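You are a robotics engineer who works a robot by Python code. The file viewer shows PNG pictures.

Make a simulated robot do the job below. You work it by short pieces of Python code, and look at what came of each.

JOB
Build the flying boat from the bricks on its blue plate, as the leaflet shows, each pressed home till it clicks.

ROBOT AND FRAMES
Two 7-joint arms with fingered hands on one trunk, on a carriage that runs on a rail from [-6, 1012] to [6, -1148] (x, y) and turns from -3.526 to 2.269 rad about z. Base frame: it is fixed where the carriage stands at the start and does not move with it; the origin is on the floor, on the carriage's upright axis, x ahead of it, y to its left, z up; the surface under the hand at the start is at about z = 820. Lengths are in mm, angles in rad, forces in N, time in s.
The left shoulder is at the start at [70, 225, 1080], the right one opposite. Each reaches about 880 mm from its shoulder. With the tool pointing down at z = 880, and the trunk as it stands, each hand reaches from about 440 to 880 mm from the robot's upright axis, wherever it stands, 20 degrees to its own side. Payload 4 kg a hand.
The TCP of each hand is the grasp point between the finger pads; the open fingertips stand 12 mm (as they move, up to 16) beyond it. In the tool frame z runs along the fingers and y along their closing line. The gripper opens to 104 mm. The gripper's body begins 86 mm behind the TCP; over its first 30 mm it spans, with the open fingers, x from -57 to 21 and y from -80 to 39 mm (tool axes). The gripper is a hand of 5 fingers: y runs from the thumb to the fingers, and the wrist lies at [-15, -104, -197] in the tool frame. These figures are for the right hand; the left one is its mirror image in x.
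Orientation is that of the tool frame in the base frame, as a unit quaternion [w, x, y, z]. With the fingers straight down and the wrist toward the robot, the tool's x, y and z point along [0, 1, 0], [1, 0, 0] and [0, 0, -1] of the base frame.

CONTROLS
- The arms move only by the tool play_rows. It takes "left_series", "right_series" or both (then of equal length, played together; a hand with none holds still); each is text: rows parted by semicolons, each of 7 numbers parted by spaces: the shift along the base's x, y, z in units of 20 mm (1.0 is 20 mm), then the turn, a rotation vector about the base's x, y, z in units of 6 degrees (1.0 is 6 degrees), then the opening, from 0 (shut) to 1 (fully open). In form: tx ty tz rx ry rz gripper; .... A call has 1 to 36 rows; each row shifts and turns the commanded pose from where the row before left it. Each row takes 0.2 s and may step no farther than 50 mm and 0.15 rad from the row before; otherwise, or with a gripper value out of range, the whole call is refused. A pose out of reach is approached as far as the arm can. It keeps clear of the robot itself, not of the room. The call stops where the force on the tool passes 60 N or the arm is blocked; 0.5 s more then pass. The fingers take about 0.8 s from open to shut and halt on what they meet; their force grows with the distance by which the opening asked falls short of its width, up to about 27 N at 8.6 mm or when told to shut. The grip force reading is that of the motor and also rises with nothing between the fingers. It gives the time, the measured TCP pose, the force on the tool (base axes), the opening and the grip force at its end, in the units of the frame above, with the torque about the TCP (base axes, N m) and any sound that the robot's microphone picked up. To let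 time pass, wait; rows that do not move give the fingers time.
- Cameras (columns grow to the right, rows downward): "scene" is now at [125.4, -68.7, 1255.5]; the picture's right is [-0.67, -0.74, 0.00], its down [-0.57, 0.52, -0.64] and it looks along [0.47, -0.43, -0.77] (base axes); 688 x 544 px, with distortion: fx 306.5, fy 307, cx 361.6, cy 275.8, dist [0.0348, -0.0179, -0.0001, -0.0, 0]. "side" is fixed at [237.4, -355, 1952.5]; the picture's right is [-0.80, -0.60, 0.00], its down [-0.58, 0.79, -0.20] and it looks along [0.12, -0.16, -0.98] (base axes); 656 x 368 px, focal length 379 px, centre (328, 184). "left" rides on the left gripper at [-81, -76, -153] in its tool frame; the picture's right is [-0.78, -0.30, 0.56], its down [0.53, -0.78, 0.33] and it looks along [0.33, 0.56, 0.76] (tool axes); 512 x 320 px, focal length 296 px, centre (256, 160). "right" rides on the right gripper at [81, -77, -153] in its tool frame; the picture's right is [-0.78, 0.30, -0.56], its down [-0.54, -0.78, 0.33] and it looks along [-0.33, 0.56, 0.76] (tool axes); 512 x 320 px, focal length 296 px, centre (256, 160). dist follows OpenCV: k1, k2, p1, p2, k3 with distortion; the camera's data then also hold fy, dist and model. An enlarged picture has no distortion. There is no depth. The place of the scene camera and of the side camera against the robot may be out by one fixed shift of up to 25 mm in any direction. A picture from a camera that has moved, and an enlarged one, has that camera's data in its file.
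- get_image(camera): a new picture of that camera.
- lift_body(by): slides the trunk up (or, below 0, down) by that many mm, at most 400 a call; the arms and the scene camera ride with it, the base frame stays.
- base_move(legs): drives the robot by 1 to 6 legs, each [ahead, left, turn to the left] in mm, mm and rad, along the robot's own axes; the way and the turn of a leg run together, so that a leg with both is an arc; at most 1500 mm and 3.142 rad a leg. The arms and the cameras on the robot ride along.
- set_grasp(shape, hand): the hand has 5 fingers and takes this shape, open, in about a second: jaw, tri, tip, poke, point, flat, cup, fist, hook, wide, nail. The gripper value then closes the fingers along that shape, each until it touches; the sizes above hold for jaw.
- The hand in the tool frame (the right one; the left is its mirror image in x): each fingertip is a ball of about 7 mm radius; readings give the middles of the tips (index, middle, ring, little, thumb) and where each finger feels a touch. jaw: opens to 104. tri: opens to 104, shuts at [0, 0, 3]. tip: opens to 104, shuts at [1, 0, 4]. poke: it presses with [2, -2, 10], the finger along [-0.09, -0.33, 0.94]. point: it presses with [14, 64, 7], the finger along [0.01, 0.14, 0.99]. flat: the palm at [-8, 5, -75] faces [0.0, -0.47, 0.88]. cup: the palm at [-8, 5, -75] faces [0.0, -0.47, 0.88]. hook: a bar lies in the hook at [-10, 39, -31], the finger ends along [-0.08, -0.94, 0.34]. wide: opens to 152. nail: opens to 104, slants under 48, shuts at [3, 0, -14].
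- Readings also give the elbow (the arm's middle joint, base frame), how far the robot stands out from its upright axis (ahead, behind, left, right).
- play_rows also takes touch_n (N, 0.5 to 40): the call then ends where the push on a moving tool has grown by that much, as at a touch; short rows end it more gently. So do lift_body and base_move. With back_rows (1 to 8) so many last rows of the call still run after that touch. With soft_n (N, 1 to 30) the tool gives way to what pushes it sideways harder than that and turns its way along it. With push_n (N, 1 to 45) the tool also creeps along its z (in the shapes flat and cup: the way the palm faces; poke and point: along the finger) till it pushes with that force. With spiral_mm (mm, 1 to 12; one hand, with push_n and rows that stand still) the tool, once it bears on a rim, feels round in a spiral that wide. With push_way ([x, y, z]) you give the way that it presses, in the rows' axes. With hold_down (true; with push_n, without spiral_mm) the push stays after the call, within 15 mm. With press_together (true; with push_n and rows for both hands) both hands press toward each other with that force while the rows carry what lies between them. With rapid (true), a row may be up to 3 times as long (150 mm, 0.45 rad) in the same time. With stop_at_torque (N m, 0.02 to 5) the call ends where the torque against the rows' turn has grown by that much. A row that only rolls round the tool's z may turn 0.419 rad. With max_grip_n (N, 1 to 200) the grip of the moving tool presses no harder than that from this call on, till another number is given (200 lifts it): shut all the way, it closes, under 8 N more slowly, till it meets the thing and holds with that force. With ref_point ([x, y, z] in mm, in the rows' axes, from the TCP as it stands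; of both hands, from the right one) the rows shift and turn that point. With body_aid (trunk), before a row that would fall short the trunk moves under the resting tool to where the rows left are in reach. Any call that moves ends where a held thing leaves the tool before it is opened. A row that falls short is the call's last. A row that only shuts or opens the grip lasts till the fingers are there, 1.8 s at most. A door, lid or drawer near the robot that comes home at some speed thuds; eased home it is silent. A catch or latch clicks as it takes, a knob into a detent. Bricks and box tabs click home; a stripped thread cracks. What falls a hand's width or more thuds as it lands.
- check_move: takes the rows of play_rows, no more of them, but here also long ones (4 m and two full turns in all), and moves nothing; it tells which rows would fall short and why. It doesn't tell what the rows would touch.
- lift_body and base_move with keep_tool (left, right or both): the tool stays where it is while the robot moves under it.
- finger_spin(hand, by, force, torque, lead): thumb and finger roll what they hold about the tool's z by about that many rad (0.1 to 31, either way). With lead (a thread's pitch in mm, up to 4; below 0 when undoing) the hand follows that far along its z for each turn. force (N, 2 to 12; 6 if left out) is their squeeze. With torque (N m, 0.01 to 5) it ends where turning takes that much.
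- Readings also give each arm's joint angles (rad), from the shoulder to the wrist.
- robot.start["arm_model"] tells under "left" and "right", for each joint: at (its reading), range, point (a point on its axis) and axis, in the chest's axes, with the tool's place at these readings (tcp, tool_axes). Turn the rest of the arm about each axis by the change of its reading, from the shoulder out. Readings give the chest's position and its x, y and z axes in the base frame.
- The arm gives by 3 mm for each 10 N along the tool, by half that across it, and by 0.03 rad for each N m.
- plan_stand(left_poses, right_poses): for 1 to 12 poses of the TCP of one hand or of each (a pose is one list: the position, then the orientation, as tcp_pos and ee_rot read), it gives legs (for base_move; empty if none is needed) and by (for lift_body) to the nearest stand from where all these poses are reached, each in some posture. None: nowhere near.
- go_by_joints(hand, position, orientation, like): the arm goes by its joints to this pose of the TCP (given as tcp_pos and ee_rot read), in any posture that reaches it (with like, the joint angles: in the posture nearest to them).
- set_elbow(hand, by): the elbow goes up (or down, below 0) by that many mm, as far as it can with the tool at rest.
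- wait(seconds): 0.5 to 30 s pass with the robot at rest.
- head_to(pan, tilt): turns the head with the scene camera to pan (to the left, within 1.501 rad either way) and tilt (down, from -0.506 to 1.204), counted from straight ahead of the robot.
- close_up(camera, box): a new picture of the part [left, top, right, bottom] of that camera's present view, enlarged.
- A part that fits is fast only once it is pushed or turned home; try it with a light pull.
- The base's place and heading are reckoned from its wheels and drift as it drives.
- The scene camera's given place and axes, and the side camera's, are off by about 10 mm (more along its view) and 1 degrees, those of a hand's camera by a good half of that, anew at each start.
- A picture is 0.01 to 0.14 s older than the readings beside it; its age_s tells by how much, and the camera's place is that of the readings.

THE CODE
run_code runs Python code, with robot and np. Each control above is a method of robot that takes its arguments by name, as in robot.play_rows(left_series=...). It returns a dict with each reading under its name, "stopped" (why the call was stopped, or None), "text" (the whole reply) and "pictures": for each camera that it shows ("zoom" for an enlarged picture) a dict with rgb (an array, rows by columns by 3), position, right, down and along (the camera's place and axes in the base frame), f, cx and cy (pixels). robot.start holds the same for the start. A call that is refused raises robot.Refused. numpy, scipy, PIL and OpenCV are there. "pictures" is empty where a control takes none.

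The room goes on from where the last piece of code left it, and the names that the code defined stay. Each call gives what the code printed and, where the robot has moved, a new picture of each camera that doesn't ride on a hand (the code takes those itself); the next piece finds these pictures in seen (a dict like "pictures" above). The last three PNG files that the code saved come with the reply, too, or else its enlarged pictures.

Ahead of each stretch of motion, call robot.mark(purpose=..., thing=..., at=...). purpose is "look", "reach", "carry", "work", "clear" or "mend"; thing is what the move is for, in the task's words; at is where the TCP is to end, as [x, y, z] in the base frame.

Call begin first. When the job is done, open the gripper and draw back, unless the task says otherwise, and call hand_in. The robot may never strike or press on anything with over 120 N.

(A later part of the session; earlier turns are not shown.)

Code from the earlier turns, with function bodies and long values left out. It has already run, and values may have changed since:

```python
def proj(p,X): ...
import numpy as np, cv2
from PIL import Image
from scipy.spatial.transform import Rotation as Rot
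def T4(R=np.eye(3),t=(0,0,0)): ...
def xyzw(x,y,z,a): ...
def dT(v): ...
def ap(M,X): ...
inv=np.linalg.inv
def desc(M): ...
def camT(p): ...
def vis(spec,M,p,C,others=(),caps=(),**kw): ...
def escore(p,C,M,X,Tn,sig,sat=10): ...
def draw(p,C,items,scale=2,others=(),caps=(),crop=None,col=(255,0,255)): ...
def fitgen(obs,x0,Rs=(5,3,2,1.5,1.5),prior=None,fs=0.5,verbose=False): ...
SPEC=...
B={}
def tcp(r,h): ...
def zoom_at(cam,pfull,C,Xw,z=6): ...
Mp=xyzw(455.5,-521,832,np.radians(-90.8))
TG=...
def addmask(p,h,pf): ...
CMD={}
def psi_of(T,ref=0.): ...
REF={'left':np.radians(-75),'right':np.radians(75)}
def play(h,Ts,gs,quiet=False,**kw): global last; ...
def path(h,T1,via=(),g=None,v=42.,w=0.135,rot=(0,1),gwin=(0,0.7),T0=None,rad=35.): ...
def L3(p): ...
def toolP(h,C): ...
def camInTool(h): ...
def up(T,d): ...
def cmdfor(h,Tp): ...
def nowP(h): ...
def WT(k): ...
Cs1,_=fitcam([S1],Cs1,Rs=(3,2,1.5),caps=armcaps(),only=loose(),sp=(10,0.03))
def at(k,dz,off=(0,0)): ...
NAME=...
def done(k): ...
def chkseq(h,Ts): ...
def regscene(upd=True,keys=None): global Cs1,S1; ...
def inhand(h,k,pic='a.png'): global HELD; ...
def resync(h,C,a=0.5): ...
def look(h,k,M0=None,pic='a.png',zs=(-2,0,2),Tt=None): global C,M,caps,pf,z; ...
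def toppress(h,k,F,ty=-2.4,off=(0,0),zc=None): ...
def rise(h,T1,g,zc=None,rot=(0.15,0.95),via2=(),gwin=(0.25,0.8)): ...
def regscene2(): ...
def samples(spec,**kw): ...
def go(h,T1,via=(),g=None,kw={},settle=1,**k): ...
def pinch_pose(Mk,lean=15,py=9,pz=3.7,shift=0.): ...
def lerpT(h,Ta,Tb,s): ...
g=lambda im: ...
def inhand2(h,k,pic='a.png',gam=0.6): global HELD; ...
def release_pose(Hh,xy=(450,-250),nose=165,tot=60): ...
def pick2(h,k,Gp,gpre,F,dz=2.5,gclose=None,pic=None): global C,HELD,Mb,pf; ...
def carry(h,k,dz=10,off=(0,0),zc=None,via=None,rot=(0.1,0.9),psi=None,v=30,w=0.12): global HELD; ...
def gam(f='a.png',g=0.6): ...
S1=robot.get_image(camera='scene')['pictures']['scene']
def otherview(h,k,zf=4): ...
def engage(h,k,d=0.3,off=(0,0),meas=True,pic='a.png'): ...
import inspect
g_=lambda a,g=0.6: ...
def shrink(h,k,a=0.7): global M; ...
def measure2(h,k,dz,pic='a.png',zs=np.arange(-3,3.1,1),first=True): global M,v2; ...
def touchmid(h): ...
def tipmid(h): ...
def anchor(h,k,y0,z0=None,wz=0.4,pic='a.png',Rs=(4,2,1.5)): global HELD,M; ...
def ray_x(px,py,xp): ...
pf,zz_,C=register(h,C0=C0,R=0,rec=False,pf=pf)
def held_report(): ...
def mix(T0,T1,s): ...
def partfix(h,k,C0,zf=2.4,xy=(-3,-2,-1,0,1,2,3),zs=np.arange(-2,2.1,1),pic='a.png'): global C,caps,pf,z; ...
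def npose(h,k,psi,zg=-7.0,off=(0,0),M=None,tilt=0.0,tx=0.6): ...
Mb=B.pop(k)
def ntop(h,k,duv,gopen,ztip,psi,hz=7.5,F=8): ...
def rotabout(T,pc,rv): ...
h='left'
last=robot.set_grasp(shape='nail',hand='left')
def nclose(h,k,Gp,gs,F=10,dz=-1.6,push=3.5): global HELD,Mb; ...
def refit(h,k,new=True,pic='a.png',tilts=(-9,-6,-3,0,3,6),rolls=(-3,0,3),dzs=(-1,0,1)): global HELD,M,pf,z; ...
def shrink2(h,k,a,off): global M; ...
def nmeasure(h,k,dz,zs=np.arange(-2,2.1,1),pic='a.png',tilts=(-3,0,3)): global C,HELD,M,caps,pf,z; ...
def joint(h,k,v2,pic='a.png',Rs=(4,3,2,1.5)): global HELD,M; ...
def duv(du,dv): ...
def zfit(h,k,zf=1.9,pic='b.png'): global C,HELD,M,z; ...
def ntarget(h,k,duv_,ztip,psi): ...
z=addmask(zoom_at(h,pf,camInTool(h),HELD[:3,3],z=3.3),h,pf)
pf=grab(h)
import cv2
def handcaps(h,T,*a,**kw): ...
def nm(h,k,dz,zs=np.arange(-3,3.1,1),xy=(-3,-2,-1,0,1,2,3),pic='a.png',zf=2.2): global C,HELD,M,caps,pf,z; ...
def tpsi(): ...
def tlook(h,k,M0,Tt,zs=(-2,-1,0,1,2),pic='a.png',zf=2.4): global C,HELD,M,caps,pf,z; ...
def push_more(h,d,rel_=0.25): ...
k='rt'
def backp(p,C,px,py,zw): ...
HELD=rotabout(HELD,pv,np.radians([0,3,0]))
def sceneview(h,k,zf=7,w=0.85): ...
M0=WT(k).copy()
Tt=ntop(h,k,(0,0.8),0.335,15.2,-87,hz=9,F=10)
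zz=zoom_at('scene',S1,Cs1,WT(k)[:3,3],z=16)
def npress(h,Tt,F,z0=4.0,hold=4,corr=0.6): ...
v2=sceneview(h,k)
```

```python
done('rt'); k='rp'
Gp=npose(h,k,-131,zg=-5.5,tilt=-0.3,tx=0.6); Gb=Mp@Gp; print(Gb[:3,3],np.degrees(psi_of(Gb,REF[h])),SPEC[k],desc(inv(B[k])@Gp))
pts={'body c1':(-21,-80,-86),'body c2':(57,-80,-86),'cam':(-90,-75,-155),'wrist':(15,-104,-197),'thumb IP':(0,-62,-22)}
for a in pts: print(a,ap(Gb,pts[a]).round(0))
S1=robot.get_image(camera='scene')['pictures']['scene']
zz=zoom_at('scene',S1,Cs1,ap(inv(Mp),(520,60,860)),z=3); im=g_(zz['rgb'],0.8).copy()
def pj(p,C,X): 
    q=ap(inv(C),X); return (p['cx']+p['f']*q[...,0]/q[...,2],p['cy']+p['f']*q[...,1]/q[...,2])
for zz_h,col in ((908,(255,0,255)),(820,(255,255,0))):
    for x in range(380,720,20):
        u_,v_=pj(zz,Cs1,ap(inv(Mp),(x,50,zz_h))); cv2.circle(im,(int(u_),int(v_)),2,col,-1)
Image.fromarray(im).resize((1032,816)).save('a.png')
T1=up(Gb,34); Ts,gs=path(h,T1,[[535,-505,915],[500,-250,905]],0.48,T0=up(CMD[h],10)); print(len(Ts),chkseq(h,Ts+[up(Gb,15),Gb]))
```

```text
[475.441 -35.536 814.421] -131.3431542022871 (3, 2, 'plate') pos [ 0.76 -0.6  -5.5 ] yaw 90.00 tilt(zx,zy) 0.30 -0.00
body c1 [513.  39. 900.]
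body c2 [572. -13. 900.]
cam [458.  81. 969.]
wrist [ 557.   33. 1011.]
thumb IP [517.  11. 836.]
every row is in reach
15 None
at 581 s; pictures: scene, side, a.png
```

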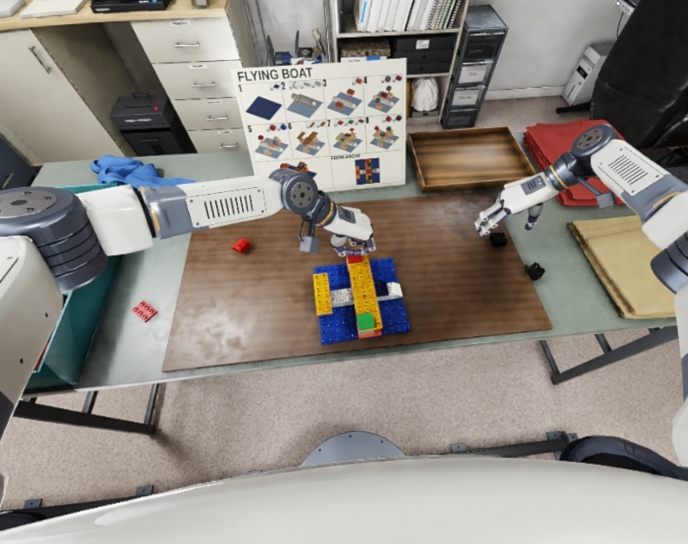

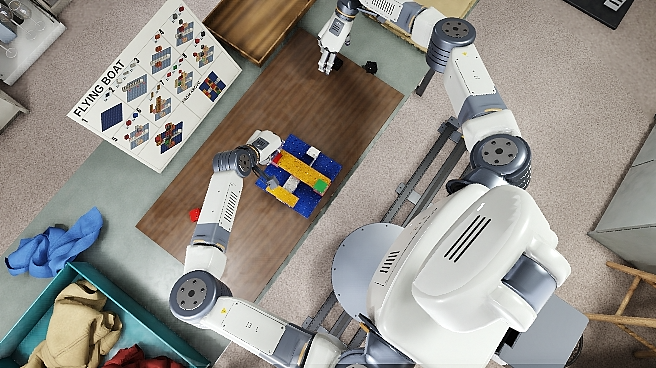

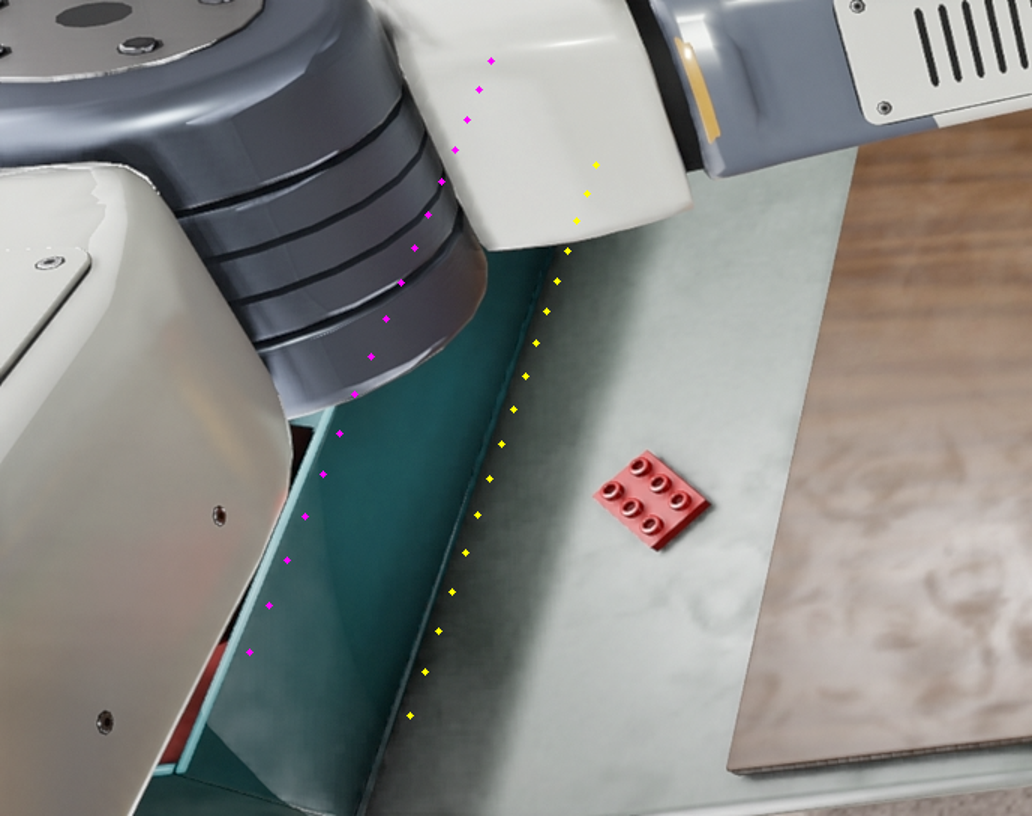

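```python
robot.mark(purpose='reach',thing=NAME[k],at=L3(Gb[:3,3]))
T1=up(Gb,36)
r=rise(h,T1,0.48,zc=910,via2=[[500,-250,900]],rot=(0.2,0.85))
regscene()
partfix(h,k,inv(Mp)@tcp(last,h)@camInTool(h),zf=2.6,xy=np.arange(-5,5.1,1)); print(np.array(last[h+'_fingertips'])[[0,4]].tolist(), 'cmd-reading',CMD[h][:3,3]-tcp(last,h)[:3,3])
print('vision tool base',(Mp@toolP(h,C))[:3,3])
```

```text
t 585.2 stop: None | pos [475.4, -35.5, 848.3] psi -131.2 F [-0.3, 0.3, 1.0] M [0.0, -0.04, 0.01] w 49.6 gf 0.0 q [1.17, 0.93, -1.66, 0.97, 2.09, -1.55, -2.37]
    left joints allow a turn about the tool's z of : [0.873, -1.571]
Traceback (most recent call last):
  File "code177", line 4, in <module>
    regscene()
    ~~~~~~~~^^
  File "code57", line 7, in regscene
    if len(ls)>=2: C,i=fitcam([S1],Cs1,Rs=(2,1.5),caps=caps,only=ls,sp=(1,0.002))
                       ~~~~~~^^^^^^^^^^^^^^^^^^^^^^^^^^^^^^^^^^^^^^^^^^^^^^^^^^^^
TypeError: tuple indices must be integers or slices, not tuple
at 585 s; pictures: scene, side
```

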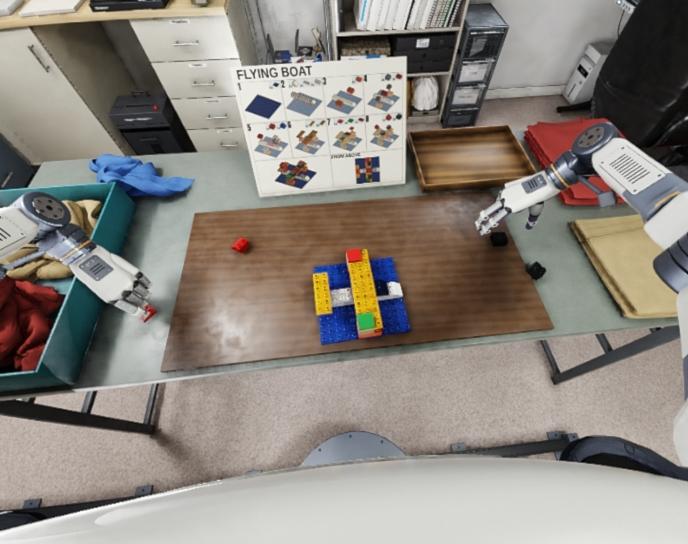

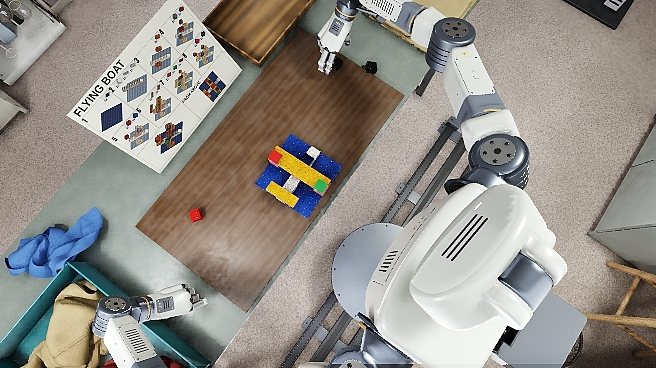

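```python
import types,linecache,dis
def names(c):
    s=set(c.co_names)
    for k_ in c.co_consts:
        if isinstance(k_,types.CodeType): s|=names(k_)
    return s
users=[n for n,f in list(globals().items()) if isinstance(f,types.FunctionType) and f.__globals__ is globals() and 'pj' in names(f.__code__)]; print(users)
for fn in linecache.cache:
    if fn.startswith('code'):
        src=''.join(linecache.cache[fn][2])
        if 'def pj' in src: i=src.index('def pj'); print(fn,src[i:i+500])
dis.dis(proj)
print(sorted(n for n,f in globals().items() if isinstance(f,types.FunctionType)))
```

```text
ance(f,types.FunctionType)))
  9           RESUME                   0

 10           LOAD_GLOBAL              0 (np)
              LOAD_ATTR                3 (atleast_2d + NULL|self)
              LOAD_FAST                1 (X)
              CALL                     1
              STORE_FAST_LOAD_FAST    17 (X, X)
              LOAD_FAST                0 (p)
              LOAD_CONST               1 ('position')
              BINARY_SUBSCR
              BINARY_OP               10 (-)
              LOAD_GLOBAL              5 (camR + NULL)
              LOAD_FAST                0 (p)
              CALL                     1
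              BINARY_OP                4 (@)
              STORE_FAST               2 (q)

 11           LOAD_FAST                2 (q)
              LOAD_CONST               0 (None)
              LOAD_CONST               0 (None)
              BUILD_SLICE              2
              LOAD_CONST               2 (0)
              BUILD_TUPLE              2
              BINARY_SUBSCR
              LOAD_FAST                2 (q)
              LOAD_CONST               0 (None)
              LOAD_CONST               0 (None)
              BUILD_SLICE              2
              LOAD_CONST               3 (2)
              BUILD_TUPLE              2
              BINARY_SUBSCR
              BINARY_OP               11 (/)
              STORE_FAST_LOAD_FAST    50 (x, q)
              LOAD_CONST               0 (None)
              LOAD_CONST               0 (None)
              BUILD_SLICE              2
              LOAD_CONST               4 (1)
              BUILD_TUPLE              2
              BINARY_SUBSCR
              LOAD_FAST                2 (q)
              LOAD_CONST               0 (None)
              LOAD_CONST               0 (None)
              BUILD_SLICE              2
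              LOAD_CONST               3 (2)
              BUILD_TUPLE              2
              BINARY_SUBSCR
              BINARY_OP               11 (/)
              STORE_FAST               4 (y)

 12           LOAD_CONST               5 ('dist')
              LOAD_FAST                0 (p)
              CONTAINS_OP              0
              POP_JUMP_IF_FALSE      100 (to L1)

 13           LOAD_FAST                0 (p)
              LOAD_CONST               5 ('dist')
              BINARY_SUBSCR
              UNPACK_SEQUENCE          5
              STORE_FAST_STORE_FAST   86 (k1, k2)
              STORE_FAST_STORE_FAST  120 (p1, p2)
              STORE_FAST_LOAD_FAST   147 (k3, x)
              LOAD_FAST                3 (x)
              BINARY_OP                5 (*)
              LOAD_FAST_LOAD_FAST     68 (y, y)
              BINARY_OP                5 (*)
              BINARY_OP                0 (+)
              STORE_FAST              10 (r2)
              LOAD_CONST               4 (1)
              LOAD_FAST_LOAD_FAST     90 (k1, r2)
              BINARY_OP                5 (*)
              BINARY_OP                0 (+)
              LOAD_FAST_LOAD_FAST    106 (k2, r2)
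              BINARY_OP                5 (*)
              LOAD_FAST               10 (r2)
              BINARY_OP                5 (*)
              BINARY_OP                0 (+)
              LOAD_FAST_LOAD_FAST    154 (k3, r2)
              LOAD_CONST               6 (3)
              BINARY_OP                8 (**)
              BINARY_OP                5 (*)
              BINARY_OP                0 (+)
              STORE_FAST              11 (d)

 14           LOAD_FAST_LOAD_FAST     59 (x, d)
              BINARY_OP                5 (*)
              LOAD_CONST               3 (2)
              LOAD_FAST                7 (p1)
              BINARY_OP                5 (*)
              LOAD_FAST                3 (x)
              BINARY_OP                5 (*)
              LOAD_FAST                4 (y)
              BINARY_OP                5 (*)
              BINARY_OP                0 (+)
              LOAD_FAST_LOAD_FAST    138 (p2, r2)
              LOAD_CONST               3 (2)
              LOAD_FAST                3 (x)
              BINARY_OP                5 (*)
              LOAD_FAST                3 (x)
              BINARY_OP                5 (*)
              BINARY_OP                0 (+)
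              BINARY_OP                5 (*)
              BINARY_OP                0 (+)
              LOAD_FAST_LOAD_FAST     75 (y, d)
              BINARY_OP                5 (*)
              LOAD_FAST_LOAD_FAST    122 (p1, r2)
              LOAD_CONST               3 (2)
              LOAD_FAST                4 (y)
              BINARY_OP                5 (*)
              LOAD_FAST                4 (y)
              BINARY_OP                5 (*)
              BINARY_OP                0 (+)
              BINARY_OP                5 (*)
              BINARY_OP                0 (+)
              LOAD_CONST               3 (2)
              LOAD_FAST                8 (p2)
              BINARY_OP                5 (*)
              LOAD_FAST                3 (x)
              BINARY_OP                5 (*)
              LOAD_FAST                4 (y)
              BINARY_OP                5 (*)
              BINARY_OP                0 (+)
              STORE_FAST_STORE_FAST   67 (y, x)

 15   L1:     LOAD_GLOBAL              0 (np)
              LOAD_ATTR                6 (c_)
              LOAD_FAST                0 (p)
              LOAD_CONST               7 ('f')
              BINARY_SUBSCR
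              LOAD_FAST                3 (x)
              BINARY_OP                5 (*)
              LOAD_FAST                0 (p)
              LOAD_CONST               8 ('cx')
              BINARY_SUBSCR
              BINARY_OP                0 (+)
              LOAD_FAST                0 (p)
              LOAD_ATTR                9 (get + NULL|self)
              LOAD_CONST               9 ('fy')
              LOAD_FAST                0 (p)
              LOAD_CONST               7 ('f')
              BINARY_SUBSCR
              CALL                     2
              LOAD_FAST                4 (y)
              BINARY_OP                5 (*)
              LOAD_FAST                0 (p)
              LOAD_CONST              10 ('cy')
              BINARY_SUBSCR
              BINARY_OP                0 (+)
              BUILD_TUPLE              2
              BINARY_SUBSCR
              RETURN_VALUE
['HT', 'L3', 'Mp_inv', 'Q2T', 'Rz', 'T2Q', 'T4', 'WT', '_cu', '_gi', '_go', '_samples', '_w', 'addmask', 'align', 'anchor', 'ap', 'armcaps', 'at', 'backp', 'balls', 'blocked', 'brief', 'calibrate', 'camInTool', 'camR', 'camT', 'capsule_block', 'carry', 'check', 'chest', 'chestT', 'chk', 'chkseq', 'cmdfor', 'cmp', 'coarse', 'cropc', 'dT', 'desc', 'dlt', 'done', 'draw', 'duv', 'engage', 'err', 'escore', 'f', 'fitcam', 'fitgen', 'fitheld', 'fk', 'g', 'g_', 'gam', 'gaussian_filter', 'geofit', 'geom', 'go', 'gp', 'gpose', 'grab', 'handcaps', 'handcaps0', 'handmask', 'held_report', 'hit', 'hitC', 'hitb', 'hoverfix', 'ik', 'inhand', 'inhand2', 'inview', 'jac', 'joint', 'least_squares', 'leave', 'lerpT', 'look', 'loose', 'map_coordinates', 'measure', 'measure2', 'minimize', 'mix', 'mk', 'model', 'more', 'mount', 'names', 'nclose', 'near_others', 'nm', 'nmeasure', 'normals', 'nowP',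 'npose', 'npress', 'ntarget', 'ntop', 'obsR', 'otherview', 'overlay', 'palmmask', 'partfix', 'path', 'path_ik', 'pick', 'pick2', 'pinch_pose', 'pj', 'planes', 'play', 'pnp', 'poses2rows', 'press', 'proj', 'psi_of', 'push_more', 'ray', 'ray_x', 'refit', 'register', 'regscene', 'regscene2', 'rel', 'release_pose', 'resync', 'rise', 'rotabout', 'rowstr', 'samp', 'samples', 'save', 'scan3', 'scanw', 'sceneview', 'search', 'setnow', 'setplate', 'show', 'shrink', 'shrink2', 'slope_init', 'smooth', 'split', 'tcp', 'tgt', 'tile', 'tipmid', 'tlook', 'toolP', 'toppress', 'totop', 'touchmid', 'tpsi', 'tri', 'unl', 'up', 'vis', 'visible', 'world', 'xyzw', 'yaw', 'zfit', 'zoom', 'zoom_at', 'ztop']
at 585 s; pictures: none, as the robot has not moved
```

```python
print(users)
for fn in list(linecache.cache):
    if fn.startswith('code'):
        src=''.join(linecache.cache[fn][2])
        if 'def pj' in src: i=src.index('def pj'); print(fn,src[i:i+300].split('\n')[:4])
def around(c,nm):
    ins=list(dis.get_instructions(c))
    for i,x in enumerate(ins):
        if x.argval=='pj': print(nm,' '.join(str(y.argrepr or y.opname) for y in ins[i:i+16]))
    for k_ in c.co_consts:
        if isinstance(k_,types.CodeType): around(k_,nm)
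for n in users: around(globals()[n].__code__,n)
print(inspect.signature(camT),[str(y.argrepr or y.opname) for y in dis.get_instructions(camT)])
```

```text
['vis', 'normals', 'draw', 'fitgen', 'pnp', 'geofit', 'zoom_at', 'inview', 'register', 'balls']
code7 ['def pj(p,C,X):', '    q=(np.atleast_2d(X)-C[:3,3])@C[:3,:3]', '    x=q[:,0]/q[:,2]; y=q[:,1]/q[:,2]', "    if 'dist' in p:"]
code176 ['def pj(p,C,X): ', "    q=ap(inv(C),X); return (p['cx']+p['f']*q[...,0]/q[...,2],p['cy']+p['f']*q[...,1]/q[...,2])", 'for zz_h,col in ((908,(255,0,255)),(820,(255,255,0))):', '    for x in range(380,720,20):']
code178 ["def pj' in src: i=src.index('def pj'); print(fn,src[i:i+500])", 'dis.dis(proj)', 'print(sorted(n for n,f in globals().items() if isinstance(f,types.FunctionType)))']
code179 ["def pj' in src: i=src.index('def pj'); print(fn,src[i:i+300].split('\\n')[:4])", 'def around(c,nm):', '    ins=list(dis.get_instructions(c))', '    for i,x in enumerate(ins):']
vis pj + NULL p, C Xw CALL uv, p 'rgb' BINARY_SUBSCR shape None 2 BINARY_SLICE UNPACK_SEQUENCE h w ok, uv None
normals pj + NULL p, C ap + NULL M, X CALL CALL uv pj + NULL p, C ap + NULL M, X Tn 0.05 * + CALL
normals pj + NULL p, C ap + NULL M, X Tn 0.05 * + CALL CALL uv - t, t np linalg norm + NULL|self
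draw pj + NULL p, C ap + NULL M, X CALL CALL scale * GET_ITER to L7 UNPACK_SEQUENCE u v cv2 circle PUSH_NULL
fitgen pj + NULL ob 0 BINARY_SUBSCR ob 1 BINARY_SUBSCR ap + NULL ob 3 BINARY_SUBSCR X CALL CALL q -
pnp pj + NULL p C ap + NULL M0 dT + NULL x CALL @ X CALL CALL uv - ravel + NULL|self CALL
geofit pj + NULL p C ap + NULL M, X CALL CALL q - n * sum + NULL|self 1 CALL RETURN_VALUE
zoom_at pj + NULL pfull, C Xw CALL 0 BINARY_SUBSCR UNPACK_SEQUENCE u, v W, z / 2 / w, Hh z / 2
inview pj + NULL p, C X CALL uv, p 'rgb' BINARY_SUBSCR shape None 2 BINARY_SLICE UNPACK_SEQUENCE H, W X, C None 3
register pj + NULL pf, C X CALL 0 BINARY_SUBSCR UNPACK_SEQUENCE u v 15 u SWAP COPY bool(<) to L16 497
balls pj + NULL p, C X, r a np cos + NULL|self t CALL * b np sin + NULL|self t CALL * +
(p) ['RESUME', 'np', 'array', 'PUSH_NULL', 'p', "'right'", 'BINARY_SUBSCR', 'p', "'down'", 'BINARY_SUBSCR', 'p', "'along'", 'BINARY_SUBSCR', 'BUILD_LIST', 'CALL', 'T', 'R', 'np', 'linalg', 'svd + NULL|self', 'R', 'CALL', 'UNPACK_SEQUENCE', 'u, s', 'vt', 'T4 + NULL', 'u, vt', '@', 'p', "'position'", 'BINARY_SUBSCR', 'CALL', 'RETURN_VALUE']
at 585 s; pictures: none, as the robot has not moved
```

```python
import ast
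src=''.join(linecache.cache['code7'][2]); node=[n for n in ast.parse(src).body if isinstance(n,ast.FunctionDef) and n.name=='pj'][0]
exec(ast.get_source_segment(src,node),globals())
regscene()
partfix(h,k,inv(Mp)@tcp(last,h)@camInTool(h),zf=2.6,xy=np.arange(-5,5.1,1)); print(np.array(last[h+'_fingertips'])[[0,4]].tolist(), 'cmd-reading',CMD[h][:3,3]-tcp(last,h)[:3,3])
print('vision tool base',(Mp@toolP(h,C))[:3,3])
```

```text
Traceback (most recent call last):
  File "code180", line 2, in <module>
    src=''.join(linecache.cache['code7'][2]); node=[n for n in ast.parse(src).body if isinstance(n,ast.FunctionDef) and n.name=='pj'][0]
                                                   ~~~~~~~~~~~~~~~~~~~~~~~~~~~~~~~~~~~~~~~~~~~~~~~~~~~~~~~~~~~~~~~~~~~~~~~~~~~~~~~~~~^^^
IndexError: list index out of range
at 585 s; pictures: none, as the robot has not moved
```

```python
i=src.index('def pj')
exec(src[i:src.index('# a part: nx')],globals())
regscene()
partfix(h,k,inv(Mp)@tcp(last,h)@camInTool(h),zf=2.6,xy=np.arange(-5,5.1,1)); print(np.array(last[h+'_fingertips'])[[0,4]].tolist(), 'cmd-reading',CMD[h][:3,3]-tcp(last,h)[:3,3])
print('vision tool base',(Mp@toolP(h,C))[:3,3])
```

```text
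scene cam [ -27.472 -320.154  625.415] plate pos [ 1.85 -4.82  0.  ] yaw 3.78 tilt(zx,zy)  n 1913 inl 0.86
scan [ 1.47  0.    1.   -1.  ] inl 0.86 tool in part pos [-0.48 -1.16 29.63] yaw 90.12 tilt(zx,zy) 0.53 -0.39
[[-0.7, 32.3, -12.1], [-0.9, -32.9, -14.3]] cmd-reading [ 0.041 -0.036  2.121]
vision tool base [475.913 -34.275 849.548]
at 591 s; pictures: a.png
```

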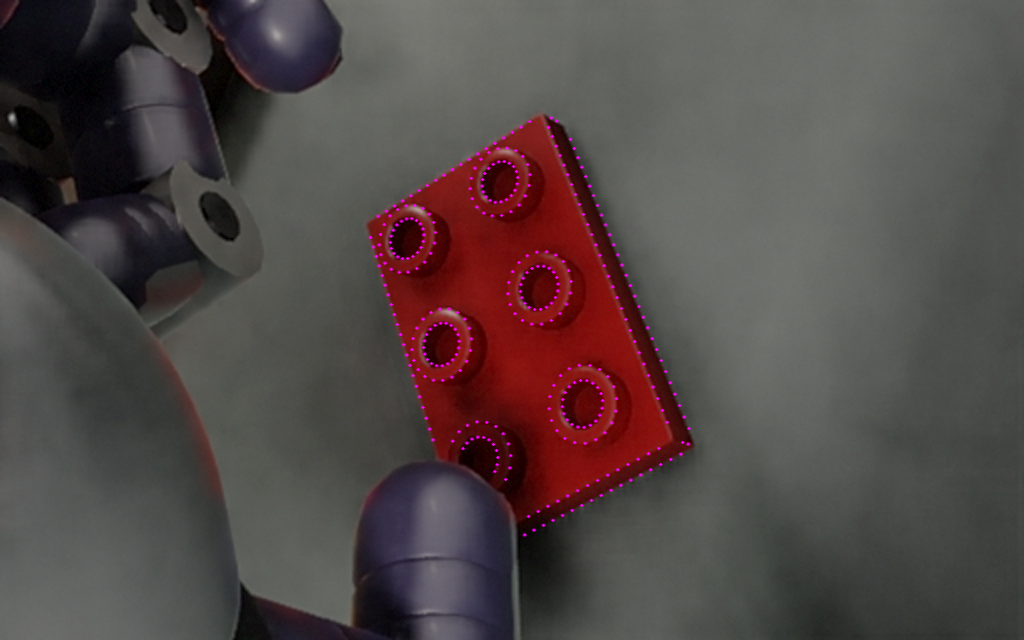

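```python
resync(h,C,a=0.8)
Gp=npose(h,k,-131,zg=-5.5,tilt=-0.3,tx=0.9)@T4(t=(0,-0.5,0))
r=go(h,cmdfor(h,up(Gp,4.2)),via=[cmdfor(h,up(Gp,14))[:3,3]],g=0.48,v=9,rad=8); print(np.array(r[h+'_fingertips'])[[0,4]].tolist())
partfix(h,k,up(Gp,4)@camInTool(h),zf=2.8); print('want',desc(inv(B[k])@Gp))
```

```text
t 594.6 stop: None | pos [475.4, -37.5, 816.6] psi -131.8 F [0.3, 0.5, -0.2] M [0.01, -0.01, -0.01] w 49.6 gf 0.0 q [1.12, 0.87, -1.68, 0.88, 2.11, -1.51, -2.44]
    left joints allow a turn about the tool's z of : [0.873, -1.745]
[[-0.7, 32.3, -12.1], [-0.9, -32.9, -14.3]]
scan [ 1.27  1.    1.   -2.  ] inl 0.78 tool in part pos [ 0.16 -0.52 -2.41] yaw 89.48 tilt(zx,zy) 0.51 -0.47
want pos [ 0.26 -0.9  -5.5 ] yaw 90.00 tilt(zx,zy) 0.30 -0.00
at 595 s; pictures: scene, side, a.png
```

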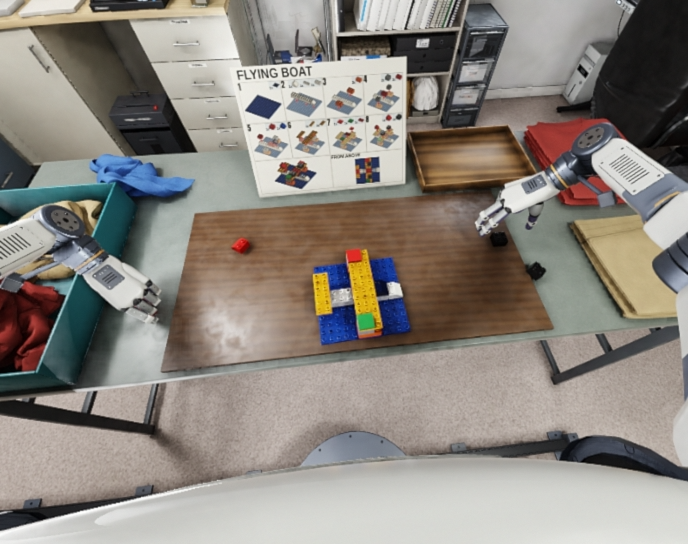

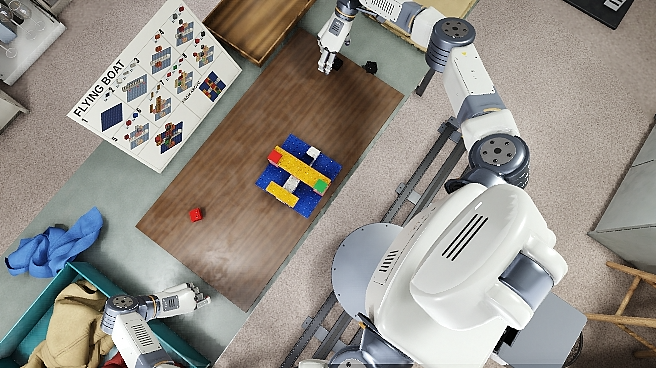

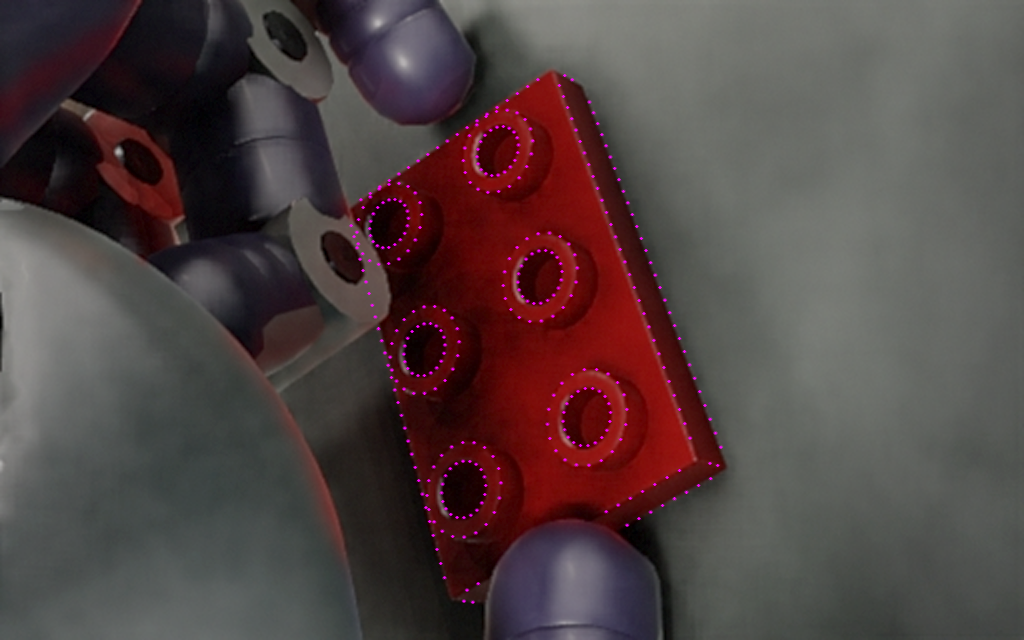

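```python
r=nclose(h,k,Gp,[0.48,0.48,0.45,0.45],F=10,dz=-1.6,push=3.5)
if last[h+'_finger_force']>7 and 39<last[h+'_width']<46:
    robot.mark(purpose='carry',thing=NAME[k],at=L3((Mp@at(k,0))[:3,3]))
    T1=CMD[h].copy(); r=play(h,[up(T1,d_) for d_ in (3,9,18,29,38)],[0.0]*5); print(np.array(r[h+'_fingertips'])[[0,4]].tolist())
    inhand(h,k); inhand(h,k); held_report(); print('cmd-reading',CMD[h][:3,3]-tcp(last,h)[:3,3])
```

```text
t 599.5 stop: None | pos [475.5, -37.9, 812.7] psi -131.1 F [0.3, -0.2, 2.4] M [-0.01, 0.02, 0.02] w 42.7 gf 10.2 q [1.12, 0.87, -1.67, 0.88, 2.11, -1.5, -2.44]
    left_mean force : [-0.22, -0.26, 2.79]
    left_touch : [[1.1, 23.8, -11.6], None, None, None, [1.3, -23.4, -10.8]]
    right_mean force : [0.22, 0.01, 0.06]
    left joints allow a turn about the tool's z of : [0.873, -1.745]
[[-1.0, 27.5, -14.1], [-1.3, -28.8, -13.9]]
held fit n 491 inl 0.71 med 0.41 sd [0.174 0.186 0.272] [0.226 0.196 0.124]
  moved in hand pos [ 0.62 -0.57 -0.65] yaw -0.26 tilt(zx,zy) 0.04 0.28 | tool in brick [-0.356 -0.305 -5.854]
pos [ 0.33  0.39 -5.85] yaw 90.26 tilt(zx,zy) 0.28 0.34
touch in part [[23.4, 0.8, 5.9], [-23.8, 0.8, 4.8]] tips [[27.1, -1.2, 8.4], [-29.2, -1.8, 7.9]]
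t 601.7 stop: None | pos [474.4, -36.0, 850.4] psi -131.2 F [0.7, 0.4, 0.6] M [-0.02, 0.04, 0.0] w 42.0 gf 10.2 q [1.17, 0.95, -1.65, 1.0, 2.09, -1.53, -2.37]
    left_touch : [[2.6, 24.2, -7.7], None, None, None, [2.0, -23.5, -6.7]]
    left joints allow a turn about the tool's z of : [1.047, -1.571]
[[-1.0, 27.5, -14.1], [-1.3, -28.8, -13.9]]
held fit n 495 inl 0.55 med 0.27 sd [0.211 0.205 0.321] [0.291 0.316 0.201]
  moved in hand pos [-1.66 -1.07  1.68] yaw 1.53 tilt(zx,zy) 1.59 -0.09 | tool in brick [ 1.534  0.716 -7.498]
held fit n 494 inl 0.56 med 0.30 sd [0.218 0.205 0.327] [0.298 0.301 0.188]
  moved in hand pos [ 0.32  0.05 -0.11] yaw 0.51 tilt(zx,zy) 1.00 -0.13 | tool in brick [ 1.347  0.636 -7.368]
pos [-0.67 -0.95 -7.43] yaw 88.23 tilt(zx,zy) 0.08 2.93
touch in part [[25.2, 2.5, 1.6], [-22.4, 3.4, -1.9]] tips [[28.0, -1.2, 8.1], [-28.2, 0.2, 5.0]]
cmd-reading [ 1.1 -1.9  0.3]
at 604 s; pictures: scene, side, a.png
```

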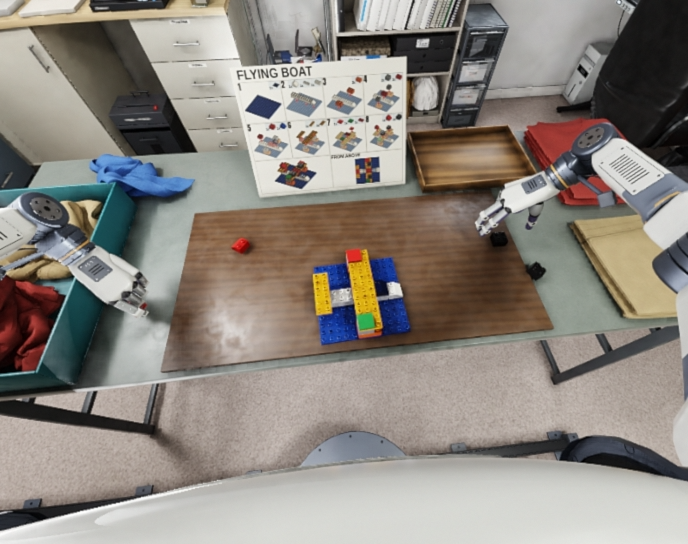

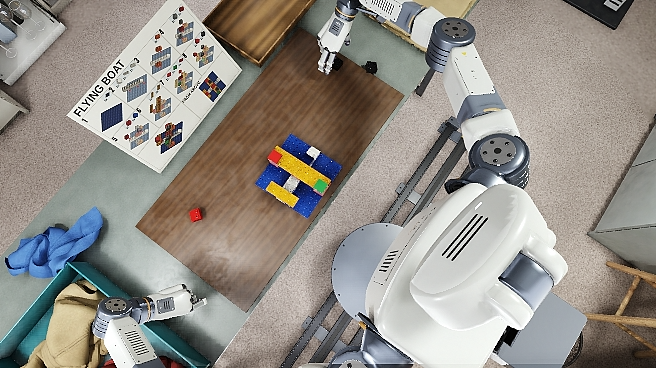

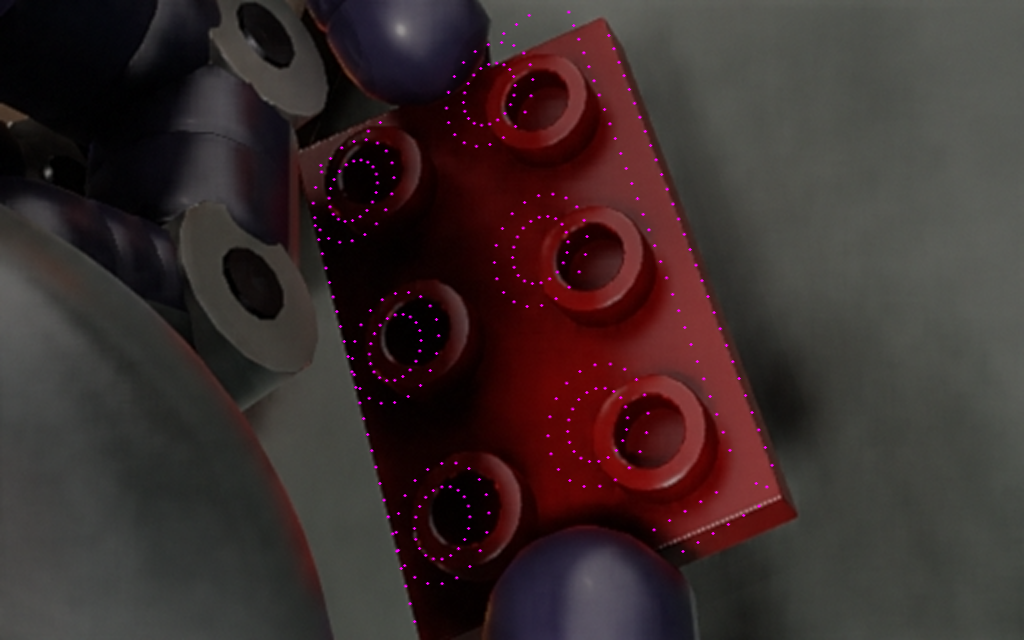

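```python
def handfit(h,k,H0,tilts,pic='a.png'):
    global HELD,z
    Cc=camInTool(h); caps=handcaps(h,np.eye(4)); z=addmask(zoom_at(h,pf,Cc,H0[:3,3]+[0,0,-4],z=2.8),h,pf); piv=np.array([2.2,0.3,-7.5]); cand=[]
    for a in tilts:
        Ha=rotabout(H0,piv,np.radians([0,a,0])); X,Tn,K=vis(SPEC[k],Ha,z,Cc,(),caps,step=1.5,nc=12)
        for dx in (-1.5,-.75,0,.75,1.5):
            for dy in (-.75,0,.75):
                for dz in (-1,0,1,2):
                    Mm=T4(t=(dx,dy,dz))@Ha; cand.append((escore(z,Cc,Mm,X,Tn,2.0).mean(),a,Mm))
    cand.sort(key=lambda c:-c[0]); best=None
    for s,a,Mm in cand[:6]:
        x,i=fitgen(lambda x:[(z,Cc,SPEC[k],Mm@dT(x),(),caps,dict(step=0.8,nc=24))],np.zeros(6),Rs=(6,4,3,2,1.5),prior=lambda x:np.r_[x[:3]/3,x[3:]/0.05])
        if best is None or i['inl']>best[0]: best=(i['inl'],Mm@dT(x))
    HELD=best[1]; print('inl %.2f'%best[0],'z axis in tool',HELD[:3,2],'tilt',np.degrees(np.arctan2(HELD[0,2],-HELD[2,2])).round(1)); held_report()
    if pic: Image.fromarray(g_(draw(z,Cc,[(SPEC[k],HELD)],caps=caps),0.7)).save(pic)
H0=inv(up(Gp,0))@Mb
handfit(h,k,H0,np.arange(-5,40,3))
```

```text
inl 0.78 z axis in tool [-0.312 -0.009 -0.95 ] tilt -18.2
pos [ 2.24  1.02 -2.6 ] yaw 90.16 tilt(zx,zy) -17.87 -0.49
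touch in part [[23.2, 1.9, 4.5], [-24.5, 1.0, 4.2]] tips [[26.6, 0.5, 11.7], [-29.7, 0.2, 12.1]]
at 606 s; pictures: a.png
```

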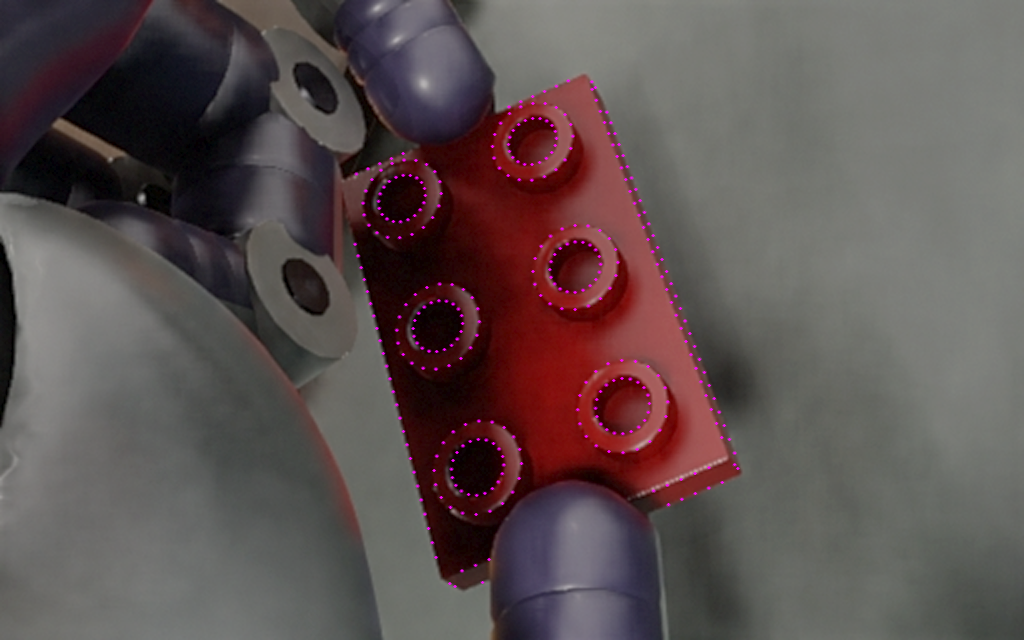

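```python
handfit(h,k,HELD,np.arange(-2,7,2),pic=None)
for j in (0,2):
    Hj=HELD@xyzw(0,0,0,j*np.pi/2); Tf=Mp@up(WT(k),10)@inv(Hj); print(j,Tf[:3,3],np.degrees(psi_of(Tf,REF[h])),Tf[:3,2])
    if abs(np.degrees(psi_of(Tf,REF[h]))+87)<30:
        Ts,gs=path(h,Tf,[[476,-45,880],[470,-300,908],[Tf[0,3],Tf[1,3],908]],0,rot=(0.1,0.9),rad=22,v=26,w=0.09); chkseq(h,Ts+[up(Tf,-10)])
```

```text
inl 0.80 z axis in tool [-0.315  0.02  -0.949] tilt -18.3
pos [ 1.83  2.07 -2.5 ] yaw 88.65 tilt(zx,zy) -18.03 1.15
touch in part [[22.1, 2.0, 5.1], [-25.6, 2.0, 3.4]] tips [[25.2, 0.5, 12.4], [-31.1, 1.2, 11.2]]
0 [ 450.441 -520.989  890.814] -88.36918477294056 [-0.314 -0.027 -0.949]
every row is in reach
2 [ 455.615 -524.892  890.807] 91.60134402537734 [ 0.314  0.03  -0.949]
at 609 s; pictures: scene, side, 1531_zoom.png
```

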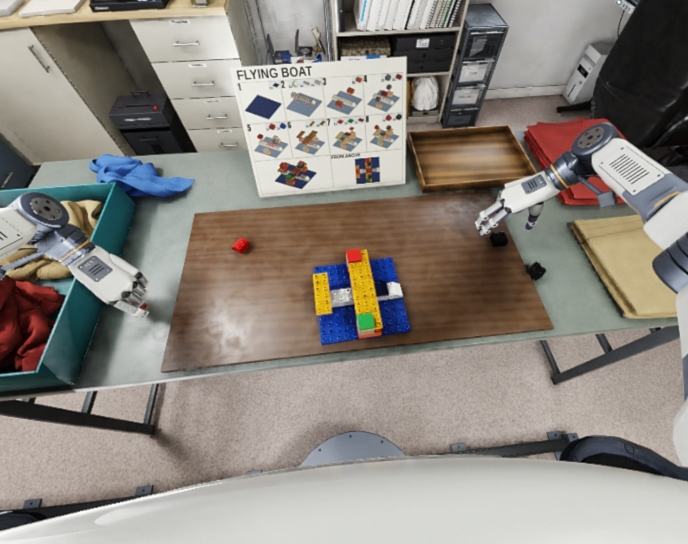

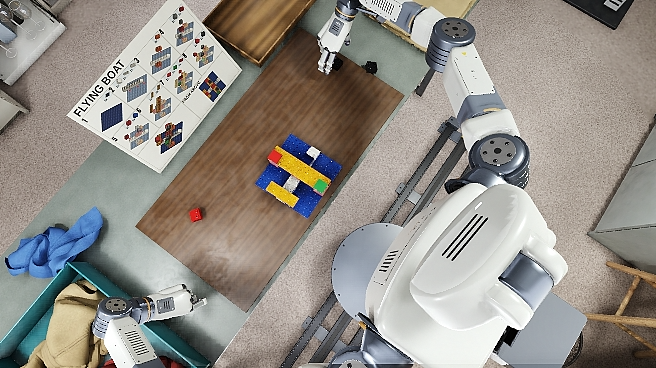

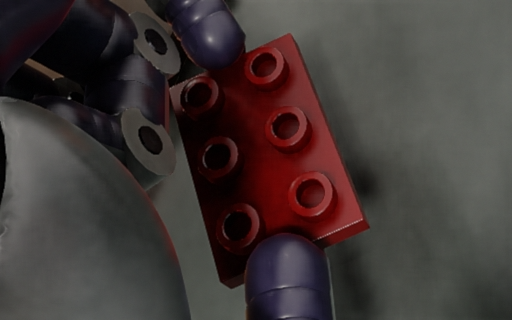

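```python
HELD=mix(HELD,T4(Rot.from_rotvec(np.radians([0,0,0])).as_matrix()@HELD[:3,:3],[2.2,1.2,-2.6]),1.0)
r=carry(h,k,dz=11,zc=908,psi=-87,via=[[476,-50,880],[470,-300,908]],v=24,w=0.08)
handfit(h,k,HELD,np.arange(-4,9,2),pic=None)
nm(h,k,11,zs=np.arange(-4,3.1,1),zf=1.9,pic=None); zfit(h,k,zf=2.6,pic='b.png'); v2=sceneview(h,k); joint(h,k,v2); held_report()
```

```text
psi -131 -> -88
t 614.8 stop: None | pos [447.4, -518.9, 891.1] psi -88.3 F [-0.6, -0.7, 0.2] M [0.01, -0.01, -0.03] w 42.2 gf 10.0 q [1.28, 0.33, -1.78, 1.43, 2.03, -0.79, -0.66]
    left_touch : [[3.0, 24.6, -7.7], None, None, None, [2.0, -23.5, -6.9]]
    left joints allow a turn about the tool's z of : [1.571, -0.349]
[[-0.9, 28.9, -13.0], [8.3, -2.5, -59.5], [-1.1, -28.0, -14.9]]
inl 0.66 z axis in tool [-0.349  0.02  -0.937] tilt -20.5
pos [ 2.04  1.14 -3.48] yaw 89.45 tilt(zx,zy) -20.02 1.17
touch in part [[23.4, 2.3, 4.1], [-24.7, 1.2, 2.7]] tips [[27.6, 0.5, 10.5], [-29.4, 1.1, 11.2]]
scan [ 1.54 -3.   -1.   -2.  ] left reg None n 3856 inl 0.69 sd [0.111 0.091 0.049]
inl 0.71 vs target pos [-5.26 -1.5  10.55] yaw -0.98 tilt(zx,zy) -2.70 -2.14
pos [ 1.73 -0.2  -3.17] yaw 90.47 tilt(zx,zy) -19.91 -1.43
touch in part [[24.9, 2.8, 3.2], [-23.2, 1.6, 4.0]] tips [[29.3, 0.9, 9.4], [-27.5, 1.4, 12.7]]
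cam n 1059 inl 0.79 part inl 0.77 vs target pos [-5.34 -1.54 11.04] yaw 0.03 tilt(zx,zy) -1.58 -2.84
cam n 739 inl 0.78 part inl 0.73 vs target pos [-4.3  -1.61 10.46] yaw 0.48 tilt(zx,zy) -0.97 -2.59
scene view [1.5 0.  1. ] n 2540 inl 0.76
joint n 1047 inl 0.63 vs target pos [-5.14 -1.87 11.75] yaw 0.21 tilt(zx,zy) 0.53 -2.29
pos [ 0.87 -0.24 -4.45] yaw 88.30 tilt(zx,zy) -19.95 1.78
touch in part [[24.8, 2.6, 3.1], [-23.3, 2.4, 1.2]] tips [[28.9, 0.7, 9.5], [-28.0, 2.4, 9.6]]
at 627 s; pictures: scene, side, b.png, a.png
```

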